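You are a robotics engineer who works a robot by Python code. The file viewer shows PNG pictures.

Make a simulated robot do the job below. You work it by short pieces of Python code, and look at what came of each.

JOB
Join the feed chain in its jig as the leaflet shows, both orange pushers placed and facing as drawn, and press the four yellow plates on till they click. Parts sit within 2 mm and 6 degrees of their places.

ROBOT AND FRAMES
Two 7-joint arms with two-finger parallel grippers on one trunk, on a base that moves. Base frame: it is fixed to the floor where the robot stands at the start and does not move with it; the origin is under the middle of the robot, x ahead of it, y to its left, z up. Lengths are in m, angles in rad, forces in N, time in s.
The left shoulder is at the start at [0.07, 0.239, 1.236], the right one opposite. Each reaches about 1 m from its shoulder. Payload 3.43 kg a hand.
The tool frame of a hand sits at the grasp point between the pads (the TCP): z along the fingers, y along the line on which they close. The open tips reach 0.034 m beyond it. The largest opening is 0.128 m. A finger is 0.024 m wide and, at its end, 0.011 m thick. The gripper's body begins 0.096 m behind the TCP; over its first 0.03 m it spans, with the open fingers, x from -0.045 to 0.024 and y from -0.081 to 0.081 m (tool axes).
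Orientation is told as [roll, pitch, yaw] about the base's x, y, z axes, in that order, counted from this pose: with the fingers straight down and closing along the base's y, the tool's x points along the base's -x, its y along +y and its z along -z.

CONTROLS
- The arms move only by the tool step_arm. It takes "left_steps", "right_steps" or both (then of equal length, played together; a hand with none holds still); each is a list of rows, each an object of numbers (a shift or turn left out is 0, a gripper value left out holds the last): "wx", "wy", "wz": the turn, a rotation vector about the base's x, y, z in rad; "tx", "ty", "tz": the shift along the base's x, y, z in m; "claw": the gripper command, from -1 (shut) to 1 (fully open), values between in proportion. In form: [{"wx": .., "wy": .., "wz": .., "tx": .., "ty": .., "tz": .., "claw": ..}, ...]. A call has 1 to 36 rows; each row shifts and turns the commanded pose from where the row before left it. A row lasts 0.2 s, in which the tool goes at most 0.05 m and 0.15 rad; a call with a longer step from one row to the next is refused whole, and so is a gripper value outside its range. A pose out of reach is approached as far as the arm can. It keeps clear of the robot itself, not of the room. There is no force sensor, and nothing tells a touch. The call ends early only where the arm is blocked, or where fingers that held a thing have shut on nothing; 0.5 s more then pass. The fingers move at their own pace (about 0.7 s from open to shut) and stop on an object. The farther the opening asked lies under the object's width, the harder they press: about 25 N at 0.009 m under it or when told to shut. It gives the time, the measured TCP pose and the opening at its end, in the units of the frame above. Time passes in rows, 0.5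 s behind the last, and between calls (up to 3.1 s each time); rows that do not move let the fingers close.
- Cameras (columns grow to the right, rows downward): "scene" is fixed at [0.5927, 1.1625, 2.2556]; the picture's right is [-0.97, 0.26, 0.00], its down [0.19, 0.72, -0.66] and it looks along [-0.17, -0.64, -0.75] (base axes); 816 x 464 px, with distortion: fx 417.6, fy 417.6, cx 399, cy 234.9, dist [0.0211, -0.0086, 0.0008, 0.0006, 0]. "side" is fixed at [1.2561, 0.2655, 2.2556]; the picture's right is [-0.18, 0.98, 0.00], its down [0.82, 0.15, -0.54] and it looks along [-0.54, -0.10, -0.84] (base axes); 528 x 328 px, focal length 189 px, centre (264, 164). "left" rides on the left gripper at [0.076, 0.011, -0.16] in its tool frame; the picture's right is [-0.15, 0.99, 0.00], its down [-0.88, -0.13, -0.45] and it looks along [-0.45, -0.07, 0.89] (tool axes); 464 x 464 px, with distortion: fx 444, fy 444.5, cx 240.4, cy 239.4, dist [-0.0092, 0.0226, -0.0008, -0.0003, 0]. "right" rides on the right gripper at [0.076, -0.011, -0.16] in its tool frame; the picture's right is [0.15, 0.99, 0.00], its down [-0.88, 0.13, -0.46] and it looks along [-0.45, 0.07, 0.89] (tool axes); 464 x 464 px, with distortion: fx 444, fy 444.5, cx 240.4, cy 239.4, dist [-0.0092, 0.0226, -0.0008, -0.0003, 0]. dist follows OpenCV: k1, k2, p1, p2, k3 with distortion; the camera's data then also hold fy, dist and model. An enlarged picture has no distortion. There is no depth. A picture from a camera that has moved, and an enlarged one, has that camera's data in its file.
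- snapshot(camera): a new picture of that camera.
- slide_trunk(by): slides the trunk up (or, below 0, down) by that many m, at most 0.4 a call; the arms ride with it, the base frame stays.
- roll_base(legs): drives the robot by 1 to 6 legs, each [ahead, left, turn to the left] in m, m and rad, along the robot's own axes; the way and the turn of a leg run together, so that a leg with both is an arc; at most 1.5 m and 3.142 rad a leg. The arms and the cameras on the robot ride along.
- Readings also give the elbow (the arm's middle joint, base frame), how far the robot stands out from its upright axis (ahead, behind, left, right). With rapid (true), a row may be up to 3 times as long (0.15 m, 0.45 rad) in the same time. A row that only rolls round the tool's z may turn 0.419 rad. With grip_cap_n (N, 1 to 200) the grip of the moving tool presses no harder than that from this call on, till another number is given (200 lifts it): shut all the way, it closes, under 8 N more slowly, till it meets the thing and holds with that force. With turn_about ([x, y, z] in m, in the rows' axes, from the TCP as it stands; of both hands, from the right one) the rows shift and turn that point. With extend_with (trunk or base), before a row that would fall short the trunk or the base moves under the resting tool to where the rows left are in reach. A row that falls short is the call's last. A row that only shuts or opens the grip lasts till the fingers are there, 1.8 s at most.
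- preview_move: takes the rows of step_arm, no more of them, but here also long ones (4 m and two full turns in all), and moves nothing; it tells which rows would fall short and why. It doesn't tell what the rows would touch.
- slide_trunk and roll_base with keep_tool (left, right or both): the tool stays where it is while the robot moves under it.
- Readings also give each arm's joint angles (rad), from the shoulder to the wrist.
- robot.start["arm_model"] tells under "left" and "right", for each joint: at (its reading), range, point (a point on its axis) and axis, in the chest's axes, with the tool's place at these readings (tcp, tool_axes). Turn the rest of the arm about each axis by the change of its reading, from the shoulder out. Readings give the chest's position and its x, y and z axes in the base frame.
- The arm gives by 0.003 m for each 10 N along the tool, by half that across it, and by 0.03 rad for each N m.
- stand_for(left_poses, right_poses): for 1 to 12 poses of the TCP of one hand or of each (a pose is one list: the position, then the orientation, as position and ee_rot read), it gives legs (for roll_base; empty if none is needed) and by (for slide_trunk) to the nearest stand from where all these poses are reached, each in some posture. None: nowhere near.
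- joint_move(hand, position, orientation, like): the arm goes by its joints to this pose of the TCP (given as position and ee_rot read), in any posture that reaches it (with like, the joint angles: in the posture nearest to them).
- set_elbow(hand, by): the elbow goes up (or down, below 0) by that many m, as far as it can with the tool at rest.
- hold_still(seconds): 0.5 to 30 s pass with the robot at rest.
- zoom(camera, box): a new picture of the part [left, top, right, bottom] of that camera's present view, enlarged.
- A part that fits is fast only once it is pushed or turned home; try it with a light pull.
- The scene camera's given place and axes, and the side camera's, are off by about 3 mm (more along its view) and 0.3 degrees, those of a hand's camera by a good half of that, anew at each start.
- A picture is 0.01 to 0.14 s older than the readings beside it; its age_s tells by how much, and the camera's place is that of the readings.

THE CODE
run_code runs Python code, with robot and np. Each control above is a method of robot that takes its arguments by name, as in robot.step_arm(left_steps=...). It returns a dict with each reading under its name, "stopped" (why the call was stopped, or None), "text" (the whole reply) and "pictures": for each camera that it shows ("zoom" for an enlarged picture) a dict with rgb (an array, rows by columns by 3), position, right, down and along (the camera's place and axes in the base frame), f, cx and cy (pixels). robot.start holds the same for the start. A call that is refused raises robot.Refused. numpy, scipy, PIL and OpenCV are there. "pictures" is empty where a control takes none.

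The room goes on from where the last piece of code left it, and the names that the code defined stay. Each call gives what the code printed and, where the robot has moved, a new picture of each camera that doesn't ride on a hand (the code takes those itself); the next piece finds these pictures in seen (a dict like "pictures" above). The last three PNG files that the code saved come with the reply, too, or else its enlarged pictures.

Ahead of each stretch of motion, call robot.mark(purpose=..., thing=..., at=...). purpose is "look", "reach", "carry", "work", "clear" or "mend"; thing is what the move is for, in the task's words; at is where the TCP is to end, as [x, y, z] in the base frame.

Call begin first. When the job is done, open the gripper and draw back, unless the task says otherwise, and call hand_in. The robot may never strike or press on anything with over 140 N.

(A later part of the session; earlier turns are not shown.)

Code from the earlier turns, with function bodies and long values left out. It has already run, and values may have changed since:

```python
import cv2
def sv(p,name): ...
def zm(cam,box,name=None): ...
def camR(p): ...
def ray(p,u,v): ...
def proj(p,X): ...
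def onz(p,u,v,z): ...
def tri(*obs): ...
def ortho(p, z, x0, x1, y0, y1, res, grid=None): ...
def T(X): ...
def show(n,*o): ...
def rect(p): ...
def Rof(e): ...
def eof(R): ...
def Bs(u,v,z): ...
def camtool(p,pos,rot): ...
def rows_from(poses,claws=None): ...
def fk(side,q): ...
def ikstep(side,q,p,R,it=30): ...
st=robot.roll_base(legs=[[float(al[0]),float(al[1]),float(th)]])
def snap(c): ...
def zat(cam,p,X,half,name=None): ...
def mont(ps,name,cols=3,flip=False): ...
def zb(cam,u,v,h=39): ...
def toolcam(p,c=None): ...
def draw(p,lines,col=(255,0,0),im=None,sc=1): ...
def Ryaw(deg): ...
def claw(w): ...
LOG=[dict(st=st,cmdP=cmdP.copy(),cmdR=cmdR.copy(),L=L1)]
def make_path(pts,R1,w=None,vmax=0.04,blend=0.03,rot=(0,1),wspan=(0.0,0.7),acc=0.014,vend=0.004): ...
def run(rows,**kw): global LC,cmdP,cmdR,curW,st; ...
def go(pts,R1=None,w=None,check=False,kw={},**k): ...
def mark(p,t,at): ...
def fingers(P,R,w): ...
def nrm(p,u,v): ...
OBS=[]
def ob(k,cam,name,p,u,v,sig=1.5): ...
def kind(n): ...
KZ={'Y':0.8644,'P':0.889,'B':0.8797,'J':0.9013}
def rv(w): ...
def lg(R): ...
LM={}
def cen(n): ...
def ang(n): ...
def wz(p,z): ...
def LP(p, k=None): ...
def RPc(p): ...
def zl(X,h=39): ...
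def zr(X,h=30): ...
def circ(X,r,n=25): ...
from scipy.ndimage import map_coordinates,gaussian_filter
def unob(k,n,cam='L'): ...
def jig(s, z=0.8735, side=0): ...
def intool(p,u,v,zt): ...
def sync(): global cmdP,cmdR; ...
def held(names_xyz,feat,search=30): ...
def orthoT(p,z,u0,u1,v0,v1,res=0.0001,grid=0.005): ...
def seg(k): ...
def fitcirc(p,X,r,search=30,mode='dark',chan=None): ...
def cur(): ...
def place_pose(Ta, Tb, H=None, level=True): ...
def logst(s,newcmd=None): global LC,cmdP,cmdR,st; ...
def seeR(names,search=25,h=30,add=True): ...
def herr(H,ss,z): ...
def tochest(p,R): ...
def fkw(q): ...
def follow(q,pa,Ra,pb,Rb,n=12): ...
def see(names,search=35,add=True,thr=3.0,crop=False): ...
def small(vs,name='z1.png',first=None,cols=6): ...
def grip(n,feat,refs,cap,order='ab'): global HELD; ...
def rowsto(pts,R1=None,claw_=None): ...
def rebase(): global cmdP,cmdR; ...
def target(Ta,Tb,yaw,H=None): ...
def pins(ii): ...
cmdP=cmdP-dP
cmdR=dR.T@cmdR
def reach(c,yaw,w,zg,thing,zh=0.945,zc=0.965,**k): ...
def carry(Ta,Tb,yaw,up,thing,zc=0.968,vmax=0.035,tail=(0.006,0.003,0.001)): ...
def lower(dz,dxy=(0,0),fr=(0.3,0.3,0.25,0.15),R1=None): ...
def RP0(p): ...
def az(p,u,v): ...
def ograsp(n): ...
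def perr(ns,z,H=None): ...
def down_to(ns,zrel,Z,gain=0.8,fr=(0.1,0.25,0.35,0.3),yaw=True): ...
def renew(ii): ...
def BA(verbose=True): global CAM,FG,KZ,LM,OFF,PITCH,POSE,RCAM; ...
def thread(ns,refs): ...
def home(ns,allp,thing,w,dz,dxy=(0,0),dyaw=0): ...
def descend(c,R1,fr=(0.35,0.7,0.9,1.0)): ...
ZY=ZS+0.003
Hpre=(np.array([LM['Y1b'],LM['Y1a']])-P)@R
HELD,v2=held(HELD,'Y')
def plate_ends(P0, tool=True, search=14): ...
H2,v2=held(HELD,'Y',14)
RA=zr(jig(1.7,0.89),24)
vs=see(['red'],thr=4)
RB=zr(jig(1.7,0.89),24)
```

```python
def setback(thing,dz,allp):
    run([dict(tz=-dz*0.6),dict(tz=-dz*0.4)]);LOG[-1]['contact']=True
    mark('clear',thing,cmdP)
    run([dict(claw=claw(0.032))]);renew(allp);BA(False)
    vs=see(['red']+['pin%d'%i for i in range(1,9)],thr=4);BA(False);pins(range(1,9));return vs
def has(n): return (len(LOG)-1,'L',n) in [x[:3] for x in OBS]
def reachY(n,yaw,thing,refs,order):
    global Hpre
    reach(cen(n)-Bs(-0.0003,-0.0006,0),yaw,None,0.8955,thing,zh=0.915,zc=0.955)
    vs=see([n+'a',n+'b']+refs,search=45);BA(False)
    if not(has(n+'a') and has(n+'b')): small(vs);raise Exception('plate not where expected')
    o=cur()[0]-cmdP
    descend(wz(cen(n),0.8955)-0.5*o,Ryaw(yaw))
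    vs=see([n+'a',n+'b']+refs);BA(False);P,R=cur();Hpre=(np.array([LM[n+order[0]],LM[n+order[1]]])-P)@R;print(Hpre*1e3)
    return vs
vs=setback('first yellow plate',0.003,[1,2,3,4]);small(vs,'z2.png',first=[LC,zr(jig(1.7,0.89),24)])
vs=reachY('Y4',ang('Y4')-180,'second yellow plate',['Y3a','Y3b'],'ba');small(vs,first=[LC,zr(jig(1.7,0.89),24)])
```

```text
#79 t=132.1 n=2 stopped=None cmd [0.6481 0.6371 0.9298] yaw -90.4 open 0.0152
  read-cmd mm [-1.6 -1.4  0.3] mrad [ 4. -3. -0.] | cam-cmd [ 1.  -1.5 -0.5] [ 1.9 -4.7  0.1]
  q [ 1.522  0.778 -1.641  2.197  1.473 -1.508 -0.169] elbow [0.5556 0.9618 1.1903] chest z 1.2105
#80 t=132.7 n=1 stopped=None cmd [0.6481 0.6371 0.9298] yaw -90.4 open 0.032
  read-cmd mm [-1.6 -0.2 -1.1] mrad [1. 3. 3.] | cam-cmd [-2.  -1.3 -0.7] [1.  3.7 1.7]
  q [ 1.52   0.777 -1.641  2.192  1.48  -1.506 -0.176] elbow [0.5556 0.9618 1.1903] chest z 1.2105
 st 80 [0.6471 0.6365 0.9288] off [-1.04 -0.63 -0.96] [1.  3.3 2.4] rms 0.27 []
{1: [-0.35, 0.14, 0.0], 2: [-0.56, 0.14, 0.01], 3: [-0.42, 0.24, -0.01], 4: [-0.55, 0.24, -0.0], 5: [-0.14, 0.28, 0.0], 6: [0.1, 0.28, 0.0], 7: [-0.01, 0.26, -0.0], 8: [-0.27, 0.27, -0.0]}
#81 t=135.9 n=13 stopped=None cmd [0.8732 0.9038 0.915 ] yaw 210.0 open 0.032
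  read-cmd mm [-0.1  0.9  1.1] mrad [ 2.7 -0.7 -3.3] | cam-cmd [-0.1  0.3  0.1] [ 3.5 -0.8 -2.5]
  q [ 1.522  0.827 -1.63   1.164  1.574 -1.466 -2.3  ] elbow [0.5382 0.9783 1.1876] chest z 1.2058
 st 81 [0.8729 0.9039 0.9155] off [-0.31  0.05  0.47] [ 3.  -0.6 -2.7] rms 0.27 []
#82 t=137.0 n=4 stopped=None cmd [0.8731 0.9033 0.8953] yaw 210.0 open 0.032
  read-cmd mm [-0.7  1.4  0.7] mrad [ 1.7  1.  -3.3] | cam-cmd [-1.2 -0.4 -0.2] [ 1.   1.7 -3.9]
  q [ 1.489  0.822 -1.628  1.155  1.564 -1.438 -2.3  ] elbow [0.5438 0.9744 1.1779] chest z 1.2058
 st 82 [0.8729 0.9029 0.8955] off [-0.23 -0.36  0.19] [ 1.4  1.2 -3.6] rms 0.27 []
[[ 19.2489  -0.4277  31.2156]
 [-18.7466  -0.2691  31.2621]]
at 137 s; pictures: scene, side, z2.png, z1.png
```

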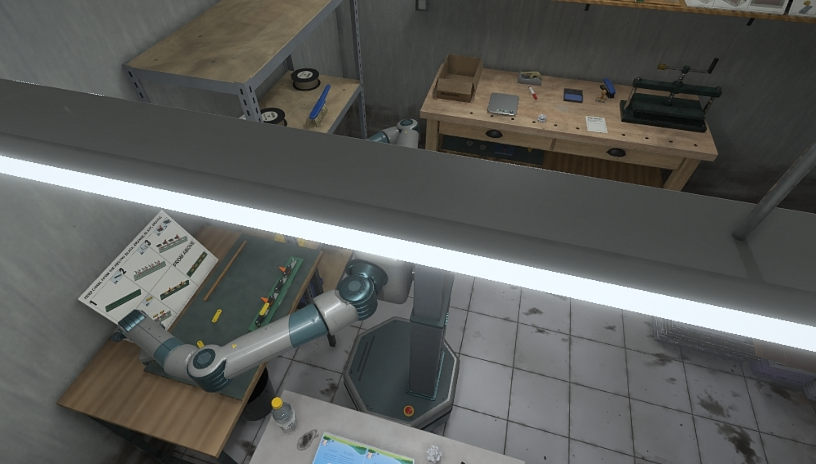

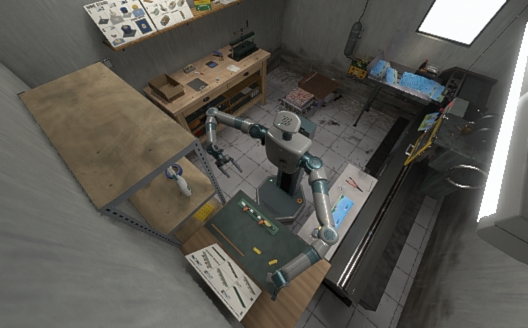

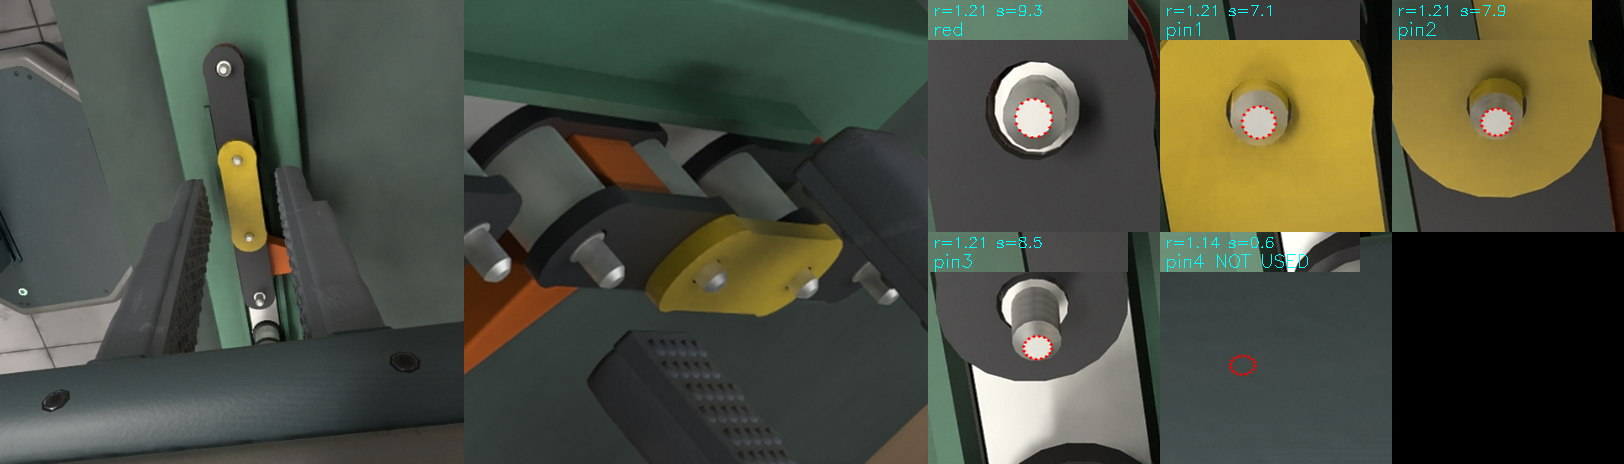

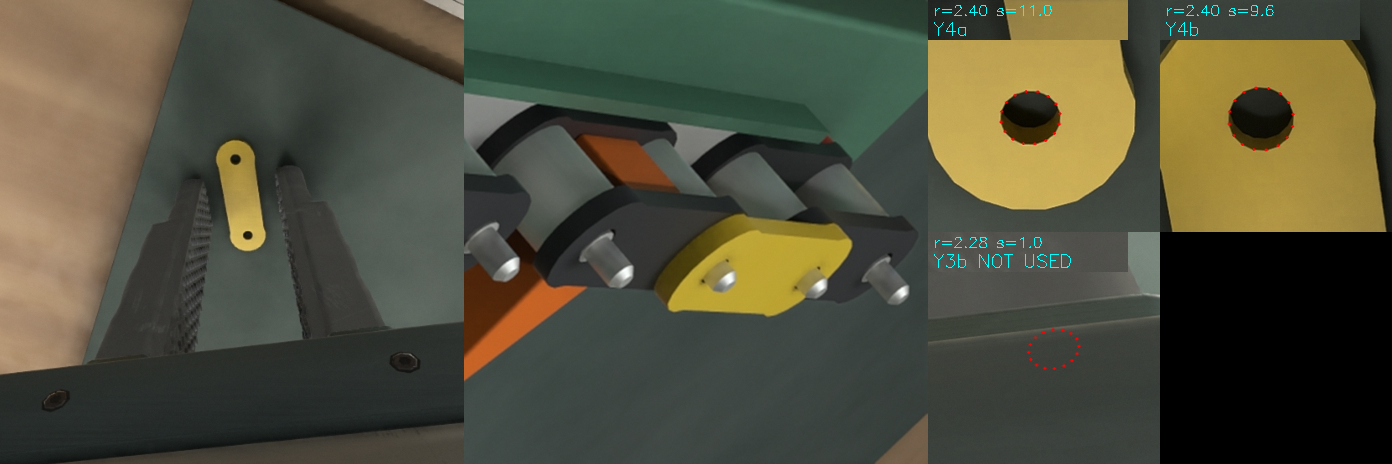

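```python
def carryY(n,order,ns,refs,thing):
    global HELD
    vs=grip(n,'Y',[],200,order)
    assert 0.012<st['left_opening']<0.018 and abs(np.linalg.norm(HELD[0]-HELD[1])-0.038)<0.0005
    HELD[:,2]=Hpre[:,2];HELD,_=held(HELD,'Y')
    carry(wz(LM[ns[0]],ZY),wz(LM[ns[1]],ZY),-90,0.009,thing,zc=0.96,vmax=0.035,tail=(0.003,0.002,0.001))
    vs=see(refs,thr=4);BA(False)
    HELD,v2=held(HELD,'Y');perr(ns,ZY);return vs+v2
BIAS=Bs(-0.0003,-0.0009,0.0)
vs=carryY('Y4','ba',('pin3','pin4'),['pin1','pin2','pin5'],'second yellow plate');small(vs,first=[LC,zr(jig(3.7,0.9),26)])
```

```text
#83 t=137.6 n=1 stopped=None cmd [0.8731 0.9033 0.8953] yaw 210.0 open 0.0149
  read-cmd mm [-0.6  1.7  0.6] mrad [ 1.7  1.  -3.3] | cam-cmd [-1.2 -0.1 -0.2] [ 0.6  2.6 -4.2]
  q [ 1.489  0.82  -1.628  1.154  1.564 -1.44  -2.302] elbow [0.5397 0.9747 1.1798] chest z 1.2058
held mm [[19.39, 0.11, 31.22], [-18.7, -0.09, 31.29]] pitch 38.10
held mm [[19.39, 0.11, 31.22], [-18.68, -0.09, 31.26]] pitch 38.07
#84 t=141.8 n=19 stopped=None cmd [0.6476 0.5612 0.9384] yaw -89.8 open 0.0149
  read-cmd mm [ 0.7 -0.6 -0.6] mrad [ 3.   1.  -1.9] | cam-cmd [-0.8 -2.1 -1.5] [ 2.   2.6 -1. ]
  q [ 1.566  0.586 -1.649  2.15   1.522 -1.506 -0.021] elbow [0.6024 0.8958 1.2003] chest z 1.2025
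 st 84 [0.6472 0.5599 0.9376] off [-0.42 -1.3  -0.84] [ 2.4  1.8 -1.5] rms 0.27 []
held mm [[19.37, 0.09, 31.22], [-18.68, -0.07, 31.26]] pitch 38.06
held-pins mm [[-0.19, -0.33, 8.23], [-0.2, -0.39, 8.09]]
at 142 s; pictures: scene, side, z1.png
```

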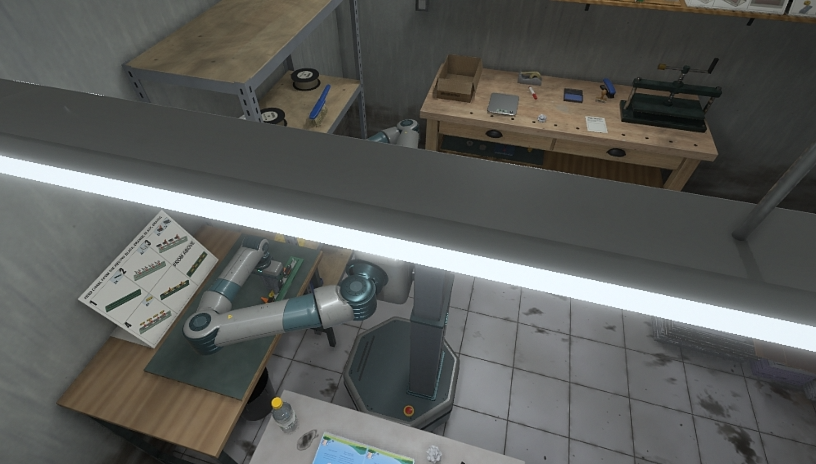

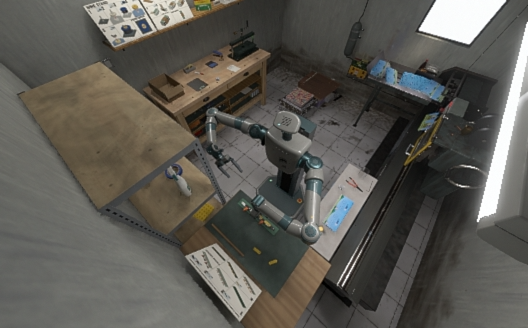

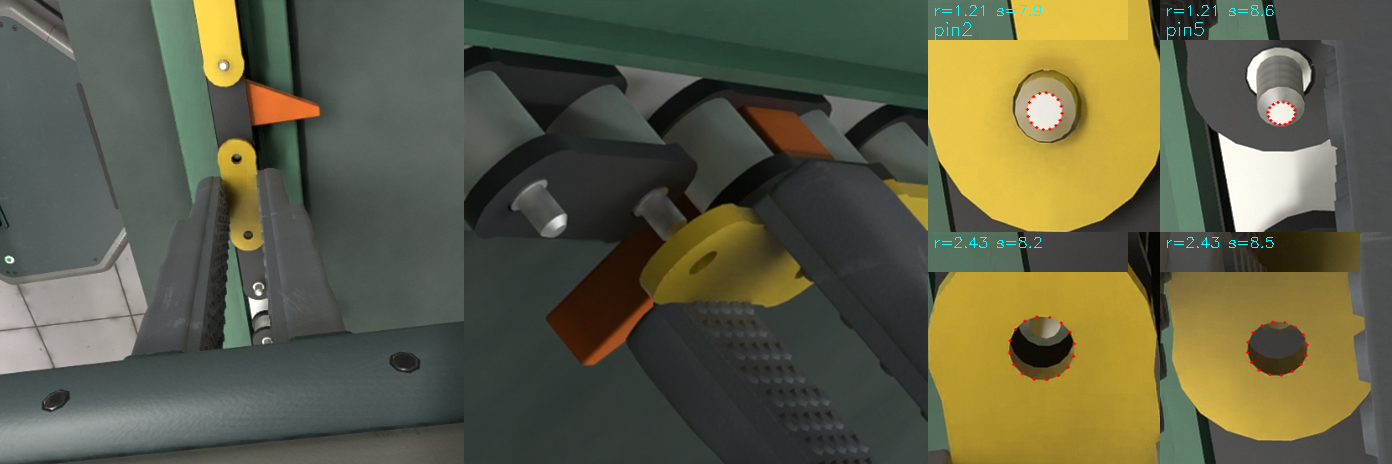

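```python
def tipsin():
    # pin tips against the held plate's holes: returns (depth of tip under the plate's top, pictures)
    P,R=cur();vs=[];ds=[]
    for X in HELD:
        Xt=X.copy();Xt[2]+=(P+R@X)[2]-KZ['J']
        z=zat('left',toolcam(LC),X,39);c,vis,rr,s=fitcirc(toolcam(z),Xt,0.0012,22,'light')
        vs.append(draw(toolcam(z),[circ(X,0.0085,41)],im=vis));o,d=ray(toolcam(z),*c)
        q=o+d*(X[0]-o[0])/d[0];ds.append(((X[2]-q[2])*1e3,(q[1]-X[1])*1e3,s))
    print('tips proud of plate (if centred), side offset, score',np.round(ds,2).tolist());return np.array(ds),vs
def pressY(ns,refs,thing,s0,gain=0.75):
    global RA,RB
    down_to(ns,0.003,ZY,gain=gain,fr=(0.05,0.3,0.35,0.3));LOG[-1]['contact']=True
    vs=see(refs,thr=4);BA(False);e=perr(ns,ZY);ds,v1=tipsin()
    if e[:,2].max()>0.0044 or ds[:,2].min()<3.5 or np.abs(ds[:,1]).max()>0.55: small(vs+v1,first=[LC,zr(jig(s0,0.89),26)]);print('NOT THREADED');return False
    h=e[:,2].mean();mark('work',thing,cmdP-[0,0,h])
    lower(h+0.009,(0,0),(0.2,0.25,0.3,0.25,0.0));LOG[-1]['contact']=True
    perr(ns,ZY);ds,v2=tipsin();RA=zr(jig(s0,0.89),26)
    if ds[:,0].mean()<2.2: small(v1+v2,first=[LC,RA]);print('NOT HOME');return False
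    run([dict(tz=0.005),dict(tz=0.004),dict(tz=0.0015),dict(tz=0.0008)]);LOG[-1]['contact']=True;BA(False)
    perr(ns,ZY);ds,v3=tipsin();RB=zr(jig(s0,0.89),26)
    small([v1[0],v2[0],v3[0],v1[1],v2[1],v3[1]],first=[RA,RB]);return True
pressY(('pin3','pin4'),['pin2','pin5'],'second yellow plate',3.9)
```

```text
held-pins mm [[-0.19, -0.33, 8.23], [-0.2, -0.39, 8.09]]
#85 t=142.7 n=4 stopped=None cmd [0.6478 0.5615 0.9333] yaw -89.8 open 0.0149
  read-cmd mm [ 0.1 -1.3  1. ] mrad [ 3.  3. -4.] | cam-cmd [ 0.7 -1.7  1.2] [ 1.   2.7 -3.6]
  q [ 1.56   0.588 -1.651  2.147  1.515 -1.503 -0.028] elbow [0.6018 0.8965 1.1996] chest z 1.2026
 st 85 [0.6484 0.5606 0.9345] off [ 0.66 -0.87  1.22] [ 2.   2.8 -3.6] rms 0.27 []
held-pins mm [[1.05, 0.42, 5.12], [0.97, 0.36, 4.99]]
tips proud of plate (if centred), side offset, score [[-0.84, -0.35, 3.48], [-5.3, 1.9, 0.96]]
NOT THREADED
at 143 s; pictures: scene, side, z1.png
```

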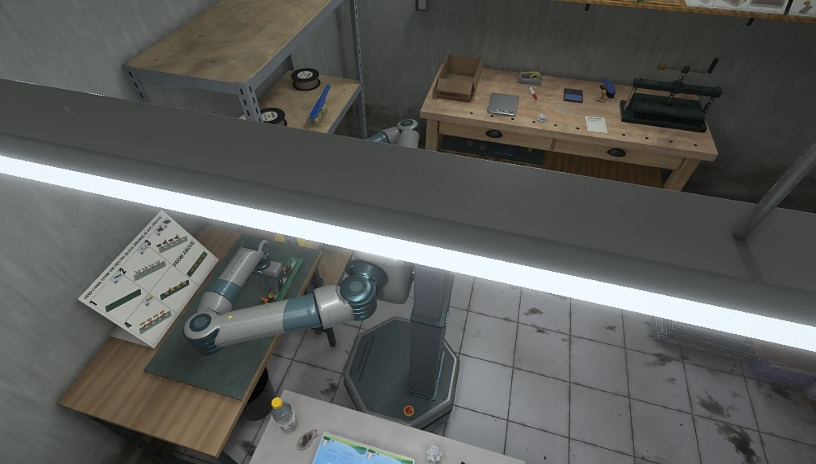

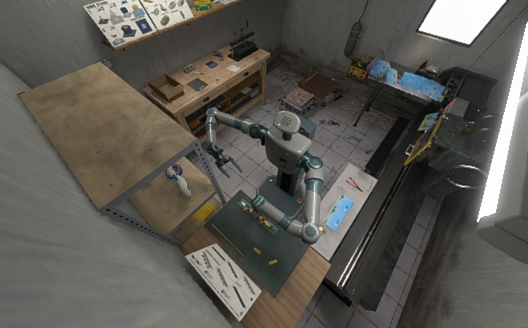

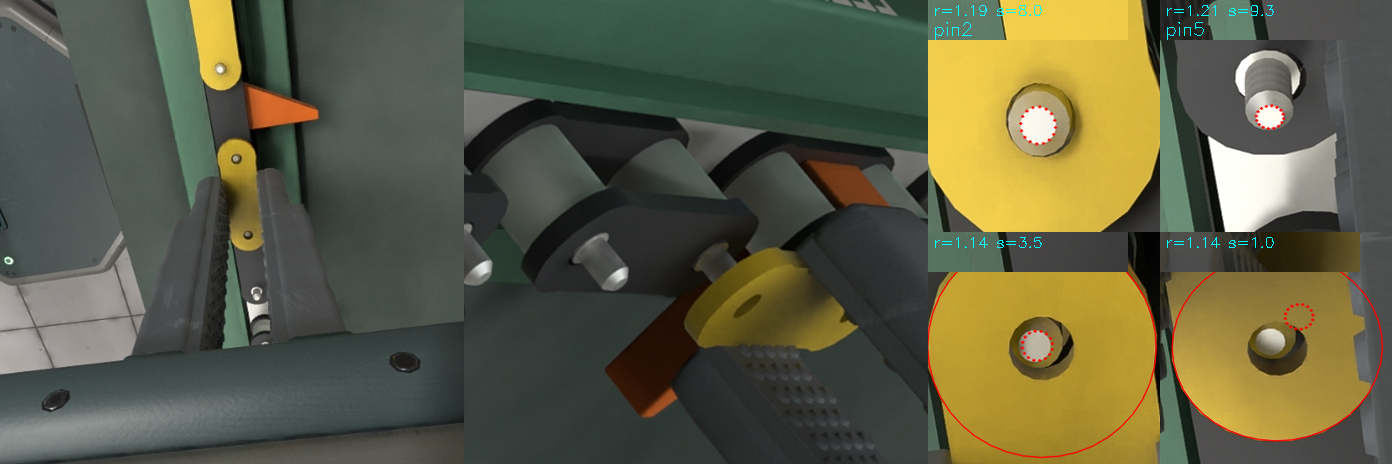

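```python
def fittip(p,X,search=16):
    # brightest round patch of the tip's size
    g=gaussian_filter(p['rgb'][:,:,2].astype(float),0.8);c=proj(p,X)[0];e=proj(p,circ(X,0.0012,25)[:-1])-c
    def smp(a): return map_coordinates(g,[a[...,1],a[...,0]],order=1,mode='nearest')
    gs=np.stack(np.meshgrid(*[np.arange(-search,search+.1,0.5)]*2),-1).reshape(-1,2)+c
    d=smp(gs[:,None]+e*0.86)-smp(gs[:,None]+e*1.14);s=(np.sign(d)*np.sqrt(np.abs(d))).mean(1);b=gs[s.argmax()]
    vis=p['rgb'].copy()
    for q in b+e: cv2.circle(vis,tuple(np.int32(q*16)),10,(255,0,0),-1,cv2.LINE_AA,4)
    cv2.putText(vis,'s=%.1f'%s.max(),(5,15),0,0.5,(0,255,255),1)
    return b,vis,s.max()
def tipsin():
    P,R=cur();vs=[];ds=[]
    for X in HELD:
        Xt=X.copy();Xt[2]+=(P+R@X)[2]-KZ['J']
        z=zat('left',toolcam(LC),X,39);c,vis,s=fittip(toolcam(z),Xt,22)
        vs.append(draw(toolcam(z),[circ(X,0.0085,41)],im=vis));o,d=ray(toolcam(z),*c)
        q=o+d*(X[0]-o[0])/d[0];ds.append(((X[2]-q[2])*1e3,(q[1]-X[1])*1e3,s))
    print('tips proud of plate (if centred), side offset, score',np.round(ds,2).tolist());return np.array(ds),vs
def threaded(ns,refs,s0):
    global V1
    vs=see(refs,thr=4);BA(False);e=perr(ns,ZY);ds,V1=tipsin()
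    ok=not(e[:,2].max()>0.0044 or ds[:,2].min()<3 or np.abs(ds[:,1]).max()>0.45)
    if not ok: small(vs+V1,first=[LC,zr(jig(s0,0.89),26)]);print('NOT THREADED')
    return ok
def press(ns,thing,s0):
    global RA,RB
    h=perr(ns,ZY)[:,2].mean();mark('work',thing,cmdP-[0,0,h])
    lower(h+0.009,(0,0),(0.2,0.25,0.3,0.25,0.0));LOG[-1]['contact']=True
    perr(ns,ZY);ds,v2=tipsin();RA=zr(jig(s0,0.89),26)
    if ds[:,0].mean()<2.0: small(V1+v2,first=[LC,RA]);print('NOT HOME');return False
    run([dict(tz=0.005),dict(tz=0.004),dict(tz=0.0015),dict(tz=0.0008)]);LOG[-1]['contact']=True;BA(False)
    perr(ns,ZY);ds,v3=tipsin();RB=zr(jig(s0,0.89),26)
    small([V1[0],v2[0],v3[0],V1[1],v2[1],v3[1]],first=[RA,RB]);return True
run(rowsto([cmdP+Bs(-0.0005,-0.0002,0.0005),cmdP+Bs(-0.0008,-0.0003,0.0002),cmdP+Bs(-0.0008,-0.0003,-0.0008)]));LOG[-1]['contact']=True;BA(False)
if threaded(('pin3','pin4'),['pin2','pin5'],3.9): press(('pin3','pin4'),'second yellow plate',3.9)
```

```text
#86 t=143.7 n=3 stopped=None cmd [0.647  0.5612 0.9325] yaw -89.8 open 0.0149
  read-cmd mm [ 0.1 -1.2 -0.9] mrad [ 3.  1. -2.] | cam-cmd [ 1.  -1.4 -1.3] [ 3.2  2.7 -2.4]
  q [ 1.557  0.586 -1.655  2.15   1.51  -1.503 -0.023] elbow [0.6048 0.8942 1.1968] chest z 1.2025
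 st 86 [0.6475 0.5601 0.9318] off [ 0.51 -1.08 -0.67] [ 3.   1.8 -2.2] rms 0.27 []
held-pins mm [[0.11, -0.04, 2.45], [0.08, -0.1, 2.29]]
tips proud of plate (if centred), side offset, score [[-0.19, 0.03, 8.52], [-0.04, 0.09, 10.21]]
held-pins mm [[0.11, -0.04, 2.45], [0.08, -0.1, 2.29]]
#87 t=144.8 n=5 stopped=None cmd [0.647  0.5612 0.9211] yaw -89.8 open 0.0149
  read-cmd mm [-0.3 -0.4  8.7] mrad [ 1. -3. -2.] | cam-cmd [ 0.5 -1.7  6.8] [ 1.1 -4.8 -2.7]
  q [ 1.548  0.588 -1.656  2.149  1.496 -1.497 -0.023] elbow [0.6028 0.8963 1.1933] chest z 1.2041
held-pins mm [[-0.11, -0.07, -0.55], [-0.14, -0.13, -0.64]]
tips proud of plate (if centred), side offset, score [[3.06, -0.01, 7.74], [3.07, 0.05, 10.34]]
#88 t=145.9 n=4 stopped=None cmd [0.647  0.5612 0.9324] yaw -89.8 open 0.0148
  read-cmd mm [ 0.2  0.1 -1. ] mrad [ 2.  2. -2.] | cam-cmd [ 1.7 -1.5 -1.7] [ 1.2 -0.2 -2.6]
  q [ 1.553  0.586 -1.651  2.152  1.506 -1.504 -0.019] elbow [0.6037 0.8971 1.1919] chest z 1.2027
held-pins mm [[0.55, 0.3, 1.71], [0.52, 0.24, 1.61]]
tips proud of plate (if centred), side offset, score [[2.98, -0.02, 7.8], [3.03, 0.06, 9.76]]
at 146 s; pictures: scene, side, z1.png
```

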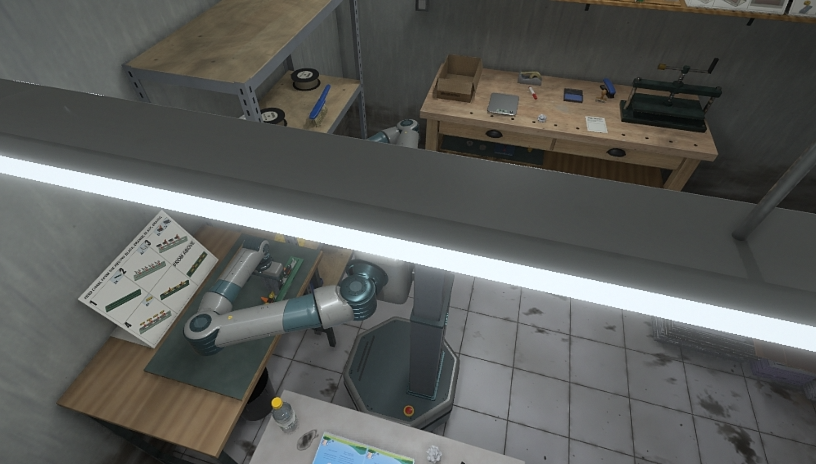

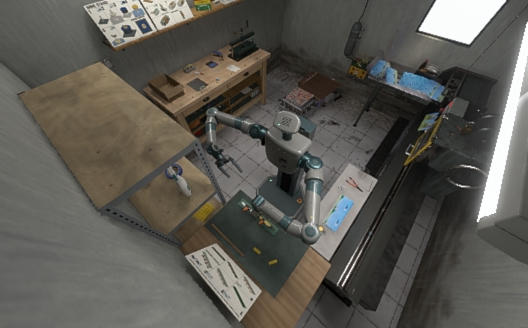

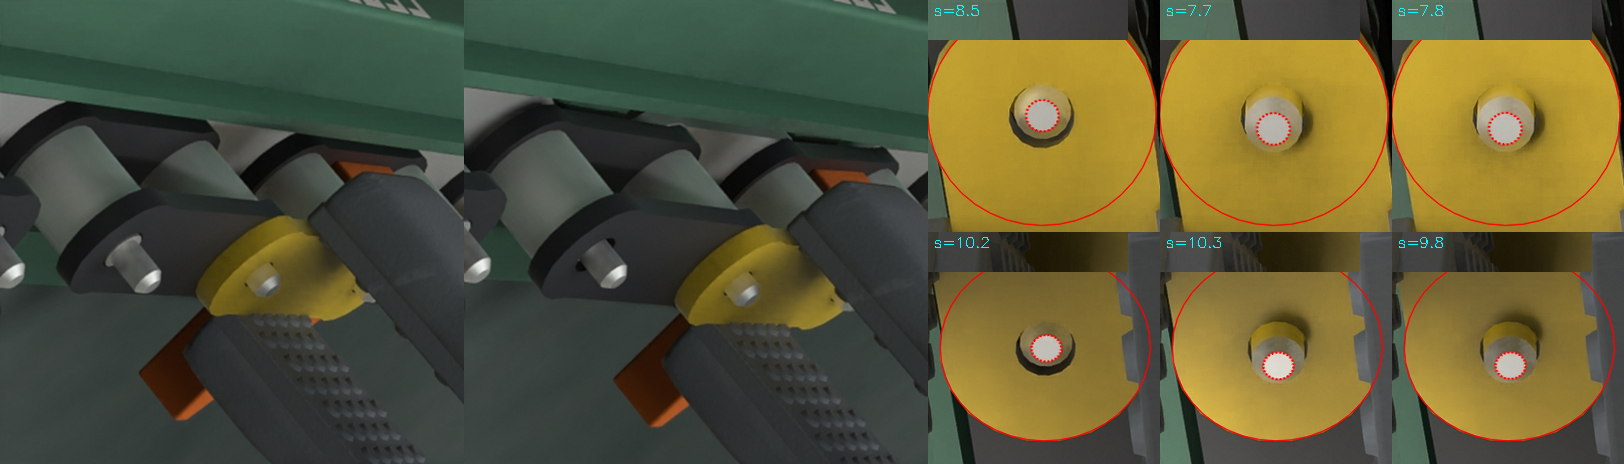

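```python
vs=setback('second yellow plate',0.003,[1,2,3,4,5,6]);small(vs,'z2.png',first=[LC,zr(jig(3.7,0.89),26)])
vs=reachY('Y3',ang('Y3'),'third yellow plate',['Y2a','Y2b'],'ab');small(vs,first=[LC,zr(jig(3,0.89),36)])
```

```text
#89 t=146.7 n=2 stopped=None cmd [0.647  0.5612 0.9294] yaw -89.8 open 0.0148
  read-cmd mm [ 1.8 -0.2 -0.1] mrad [ 2.  2. -2.] | cam-cmd [-0.7 -0.8  0. ] [ 1.2  1.2 -2.9]
  q [ 1.55   0.586 -1.655  2.152  1.501 -1.503 -0.021] elbow [0.6011 0.8991 1.1915] chest z 1.2029
#90 t=147.4 n=1 stopped=None cmd [0.647  0.5612 0.9294] yaw -89.8 open 0.0321
  read-cmd mm [ 1.3 -0.4  0.3] mrad [ 4.  3. -4.] | cam-cmd [-1.1 -1.   0.5] [ 2.1  1.5 -3.1]
  q [ 1.55   0.586 -1.655  2.152  1.503 -1.503 -0.019] elbow [0.6011 0.8991 1.1915] chest z 1.2029
 st 90 [0.6469 0.5603 0.9299] off [-0.08 -0.91  0.49] [ 3.   2.3 -3.5] rms 0.27 []
{1: [-0.34, -0.02, 0.0], 2: [-0.39, -0.02, 0.0], 3: [-0.44, 0.45, -0.01], 4: [-0.58, 0.45, -0.0], 5: [-0.13, 0.3, 0.01], 6: [0.14, 0.3, -0.0], 7: [0.03, 0.26, -0.0], 8: [-0.22, 0.26, -0.0]}
#91 t=150.3 n=12 stopped=None cmd [0.8077 0.8213 0.915 ] yaw -32.1 open 0.0321
  read-cmd mm [1.5 0.5 0.7] mrad [ 3.6  0.1 -1.5] | cam-cmd [ 1.4 -0.1  0.1] [ 3.   2.4 -1.6]
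  q [ 1.52   0.894 -1.639  1.562  1.536 -1.464  0.091] elbow [0.5208 0.9997 1.1907] chest z 1.2066
 st 91 [0.8095 0.8212 0.9148] off [ 1.83 -0.08 -0.2 ] [ 3.7  1.3 -1.6] rms 0.27 []
#92 t=151.3 n=4 stopped=None cmd [0.8065 0.8208 0.8956] yaw -32.1 open 0.0321
  read-cmd mm [ 1.1 -2.4  0.5] mrad [ 3.6  0.1 -1.5] | cam-cmd [ 1.1 -1.8  0.3] [ 3.8  0.7 -2. ]
  q [ 1.506  0.894 -1.665  1.567  1.525 -1.426  0.099] elbow [0.5192 0.9969 1.1832] chest z 1.2064
 st 92 [0.8067 0.8198 0.8954] off [ 0.21 -1.01 -0.17] [ 3.8  0.5 -1.7] rms 0.27 []
[[ 18.7711   1.0626  31.1902]
 [-19.2079   1.1282  31.1084]]
at 151 s; pictures: scene, side, z2.png, z1.png
```

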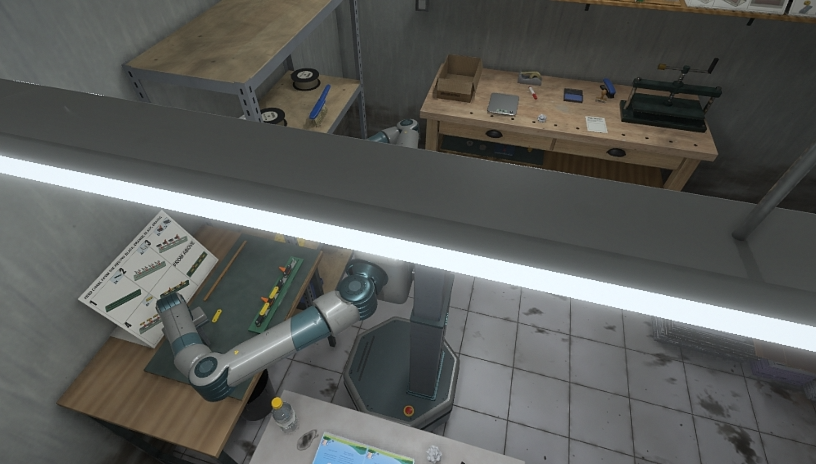

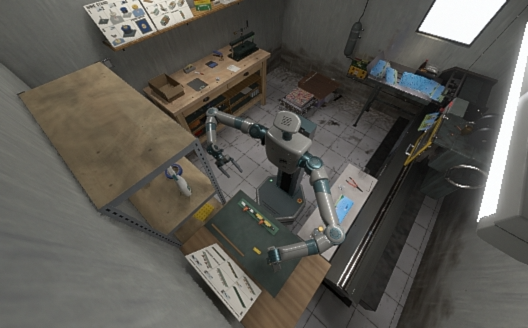

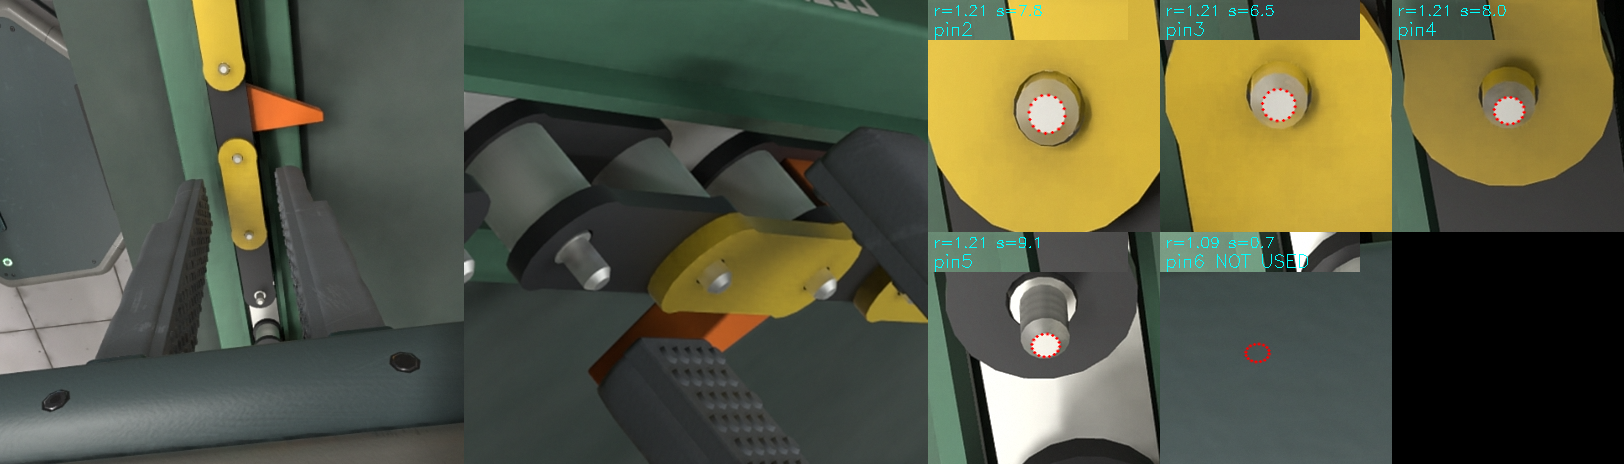

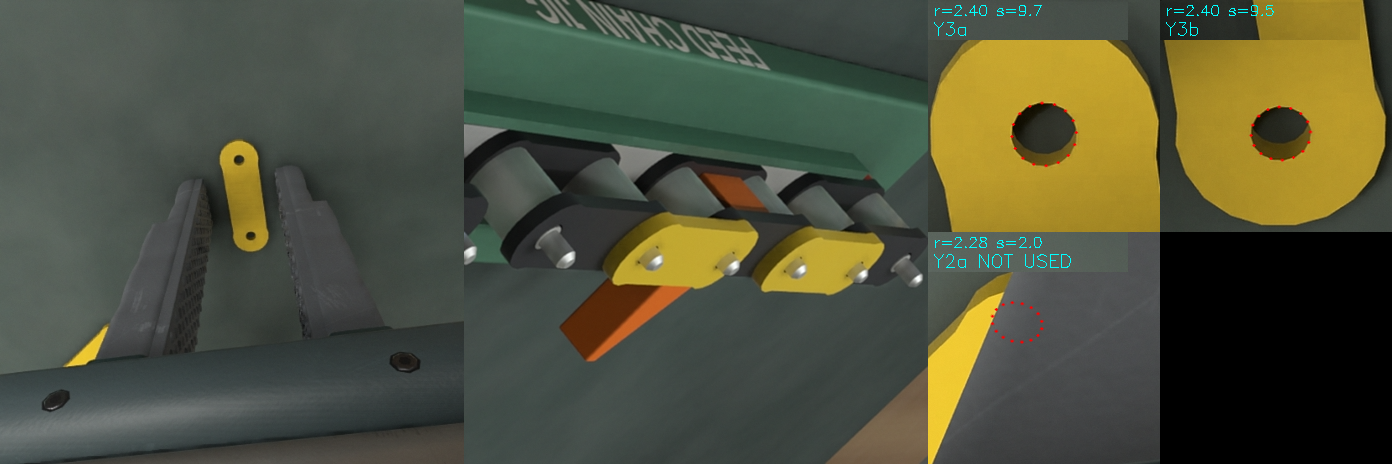

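```python
vs=carryY('Y3','ab',('pin5','pin6'),['pin4','pin7'],'third yellow plate');small(vs,'z2.png',first=[LC,zr(jig(5.7,0.9),30)])
def onto(ns):
    e=perr(ns,ZY);m=e.mean(0);assert np.linalg.norm(m[:2])<0.003
    o=T(cur()[0]-cmdP);exp=0.6*o[:2]+0.4*np.array([0.0002,-0.001])
    dy=-(e[1,0]-e[0,0])/0.038*0.7
    lower(m[2]-0.0028,-m[:2]+(o[:2]-exp),(0.05,0.3,0.35,0.3),rv([0,0,dy])@cmdR);LOG[-1]['contact']=True
onto(('pin5','pin6'))
if threaded(('pin5','pin6'),['pin4','pin7'],5.9): press(('pin5','pin6'),'third yellow plate',5.9)
```

```text
#93 t=151.8 n=1 stopped=None cmd [0.8065 0.8208 0.8956] yaw -32.1 open 0.015
  read-cmd mm [ 0.9 -2.7  0.4] mrad [ 2.4  2.  -3.5] | cam-cmd [ 0.2 -1.2 -0.9] [ 1.1  0.5 -3.3]
  q [ 1.504  0.894 -1.663  1.564  1.529 -1.424  0.094] elbow [0.5198 0.9968 1.1851] chest z 1.2056
held mm [[18.54, -0.02, 31.11], [-19.52, -0.01, 31.05]] pitch 38.05
held mm [[18.5, -0.03, 31.19], [-19.54, -0.01, 31.11]] pitch 38.04
#94 t=155.9 n=18 stopped=None cmd [0.6482 0.4862 0.9383] yaw -89.7 open 0.015
  read-cmd mm [-0.3  0.3  1.5] mrad [1.  2.  0.8] | cam-cmd [ 0.8  0.2 -0.2] [-0.3  2.4 -0.5]
  q [ 1.564  0.405 -1.649  2.065  1.525 -1.503  0.079] elbow [0.6368 0.8263 1.2038] chest z 1.2068
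 st 94 [0.6485 0.4864 0.9389] off [0.27 0.18 0.57] [ 0.4  2.1 -0.1] rms 0.27 []
held mm [[18.52, -0.03, 31.19], [-19.54, -0.01, 31.11]] pitch 38.06
held-pins mm [[0.54, 1.21, 9.54], [0.5, 1.14, 9.6]]
held-pins mm [[0.54, 1.21, 9.54], [0.5, 1.14, 9.6]]
#95 t=157.1 n=4 stopped=None cmd [0.6477 0.4855 0.9316] yaw -89.7 open 0.015
  read-cmd mm [0.8 0.2 1.3] mrad [1.  2.  0.2] | cam-cmd [ 0.7  0.5 -0.2] [ 3.3  2.2 -0.2]
  q [ 1.553  0.401 -1.656  2.063  1.511 -1.497  0.082] elbow [0.6376 0.8236 1.199 ] chest z 1.2068
 st 95 [0.6479 0.4853 0.9325] off [ 0.22 -0.24  0.9 ] [ 2.1  2.1 -0.2] rms 0.27 []
held-pins mm [[-0.06, 0.09, 3.13], [-0.05, 0.03, 3.14]]
tips proud of plate (if centred), side offset, score [[0.44, 0.19, 9.21], [0.04, 0.2, 11.51]]
held-pins mm [[-0.06, 0.09, 3.13], [-0.05, 0.03, 3.14]]
#96 t=158.1 n=5 stopped=None cmd [0.6477 0.4855 0.9194] yaw -89.7 open 0.0151
  read-cmd mm [0.1 0.6 9.8] mrad [-0.   2.   0.2] | cam-cmd [-0.4 -0.1  8.9] [ 2.2  1.6 -1.7]
  q [ 1.545  0.4   -1.658  2.056  1.503 -1.494  0.077] elbow [0.636  0.8242 1.1951] chest z 1.2075
held-pins mm [[-0.42, 0.53, -0.59], [-0.43, 0.46, -0.55]]
tips proud of plate (if centred), side offset, score [[3.12, 0.03, 7.62], [3.07, 0.05, 10.48]]
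#97 t=159.3 n=4 stopped=None cmd [0.6477 0.4855 0.9307] yaw -89.7 open 0.015
  read-cmd mm [ 0.2 -0.  -0.1] mrad [-1.   1.   1.2] | cam-cmd [-0.   0.2 -0.4] [ 2.1  3.  -1. ]
  q [ 1.548  0.403 -1.655  2.065  1.506 -1.497  0.082] elbow [0.6378 0.8222 1.1968] chest z 1.2058
held-pins mm [[-0.17, 0.37, 1.15], [-0.14, 0.31, 1.21]]
tips proud of plate (if centred), side offset, score [[3.07, 0.05, 7.92], [3.06, 0.06, 10.6]]
at 159 s; pictures: scene, side, z2.png, z1.png
```

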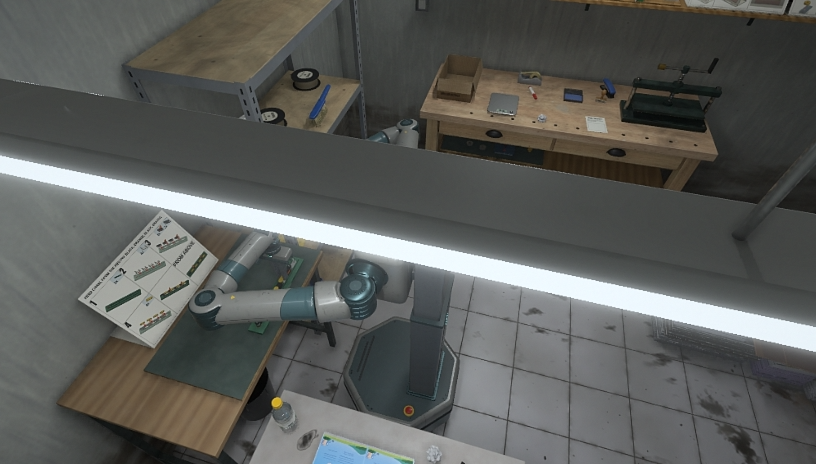

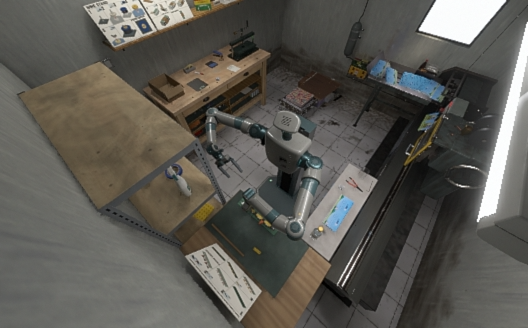

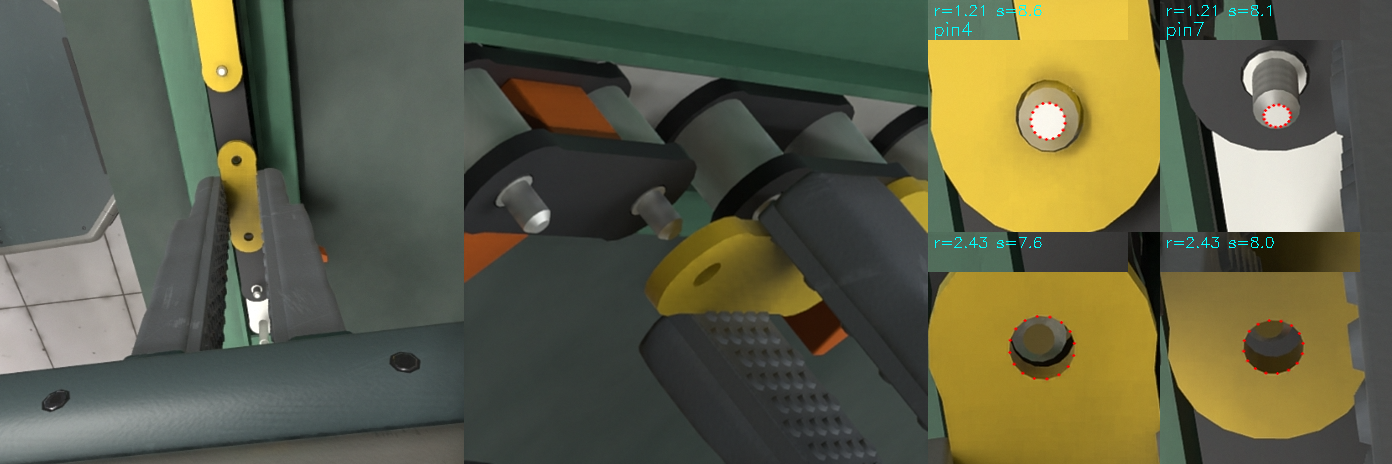

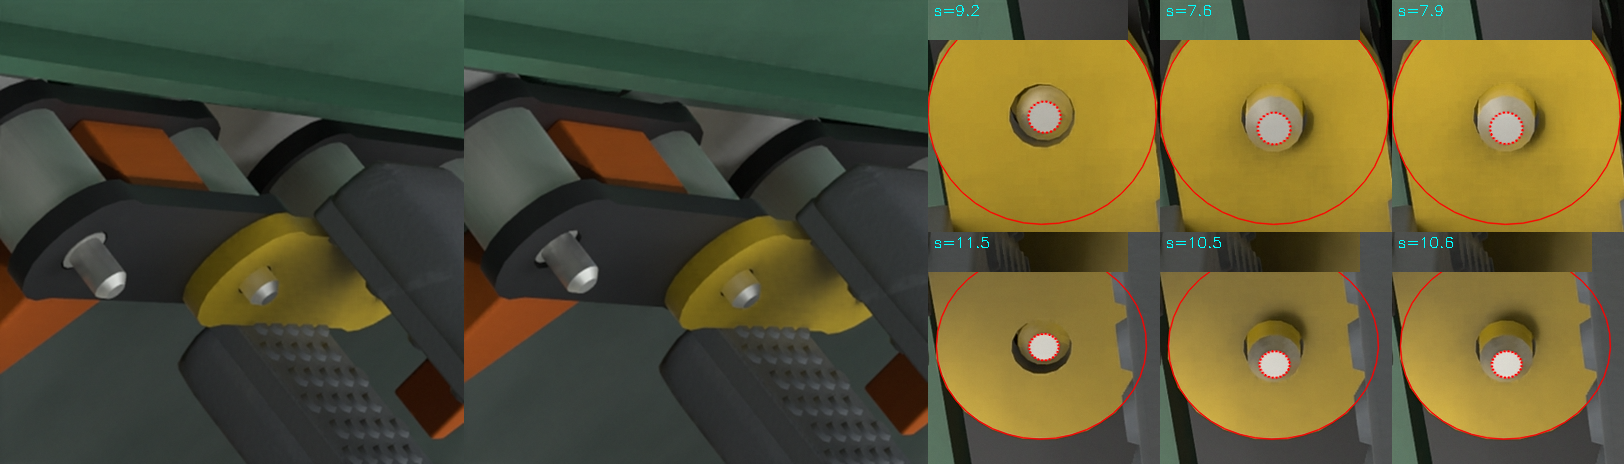

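```python
vs=setback('third yellow plate',0.0022,[3,4,5,6,7,8]);small(vs,'z2.png',first=[LC,zr(jig(5.7,0.89),30)])
vs=reachY('Y2',ang('Y2'),'fourth yellow plate',[],'ab');small(vs,first=[LC,zr(jig(5,0.89),48)])
```

```text
#98 t=159.9 n=2 stopped=None cmd [0.6477 0.4855 0.9285] yaw -89.7 open 0.015
  read-cmd mm [0.6 0.9 2.2] mrad [1.  1.  1.2] | cam-cmd [-0.1 -1.4  0.7] [ 3.   2.4 -0.3]
  q [ 1.546  0.4   -1.656  2.063  1.504 -1.499  0.082] elbow [0.6353 0.821  1.1934] chest z 1.2059
#99 t=160.8 n=1 stopped=None cmd [0.6477 0.4855 0.9285] yaw -89.7 open 0.032
  read-cmd mm [-1.2  0.3  0.4] mrad [ 2.   4.  -0.8] | cam-cmd [1.1 0.8 0.4] [3.3 4.  0.4]
  q [ 1.546  0.401 -1.656  2.061  1.506 -1.499  0.08 ] elbow [0.6374 0.8254 1.1949] chest z 1.2059
 st 99 [0.6481 0.4859 0.9291] off [0.38 0.39 0.55] [ 2.6  3.9 -0.2] rms 0.27 []
{1: [-0.33, -0.02, 0.0], 2: [-0.34, -0.02, 0.0], 3: [-0.39, 0.41, -0.0], 4: [-0.23, 0.41, -0.0], 5: [-0.47, 0.47, 0.0], 6: [-0.26, 0.48, -0.01], 7: [0.23, 0.5, -0.0], 8: [-0.21, 0.5, -0.0]}
#100 t=163.5 n=11 stopped=None cmd [0.8252 0.6958 0.915 ] yaw -84.5 open 0.032
  read-cmd mm [-0.7 -0.5  0.4] mrad [ 2.   0.2 -5.1] | cam-cmd [-0.9 -1.   0.7] [ 2.6 -1.  -4.8]
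  q [ 1.532  0.686 -1.649  1.574  1.538 -1.466 -0.607] elbow [0.5798 0.9266 1.1914] chest z 1.2055
 st 100 [0.8242 0.6951 0.9157] off [-0.98 -0.73  0.74] [ 2.3 -0.1 -4.8] rms 0.27 []
#101 t=164.5 n=4 stopped=None cmd [0.8255 0.6956 0.8951] yaw -84.5 open 0.0317
  read-cmd mm [ 0.3 -0.1  1.7] mrad [ 3.2 -1.7 -5.1] | cam-cmd [ 2.7 -0.5 -0.6] [ 2.5 -0.4 -4.3]
  q [ 1.501  0.679 -1.655  1.557  1.513 -1.442 -0.614] elbow [0.5801 0.9274 1.1797] chest z 1.2055
 st 101 [0.8264 0.6954 0.8957] off [ 0.95 -0.22  0.57] [ 2.8 -1.  -4.7] rms 0.27 []
[[ 18.8726  -1.5514  31.5119]
 [-19.1241  -1.3311  31.3582]]
at 164 s; pictures: scene, side, z2.png, z1.png
```

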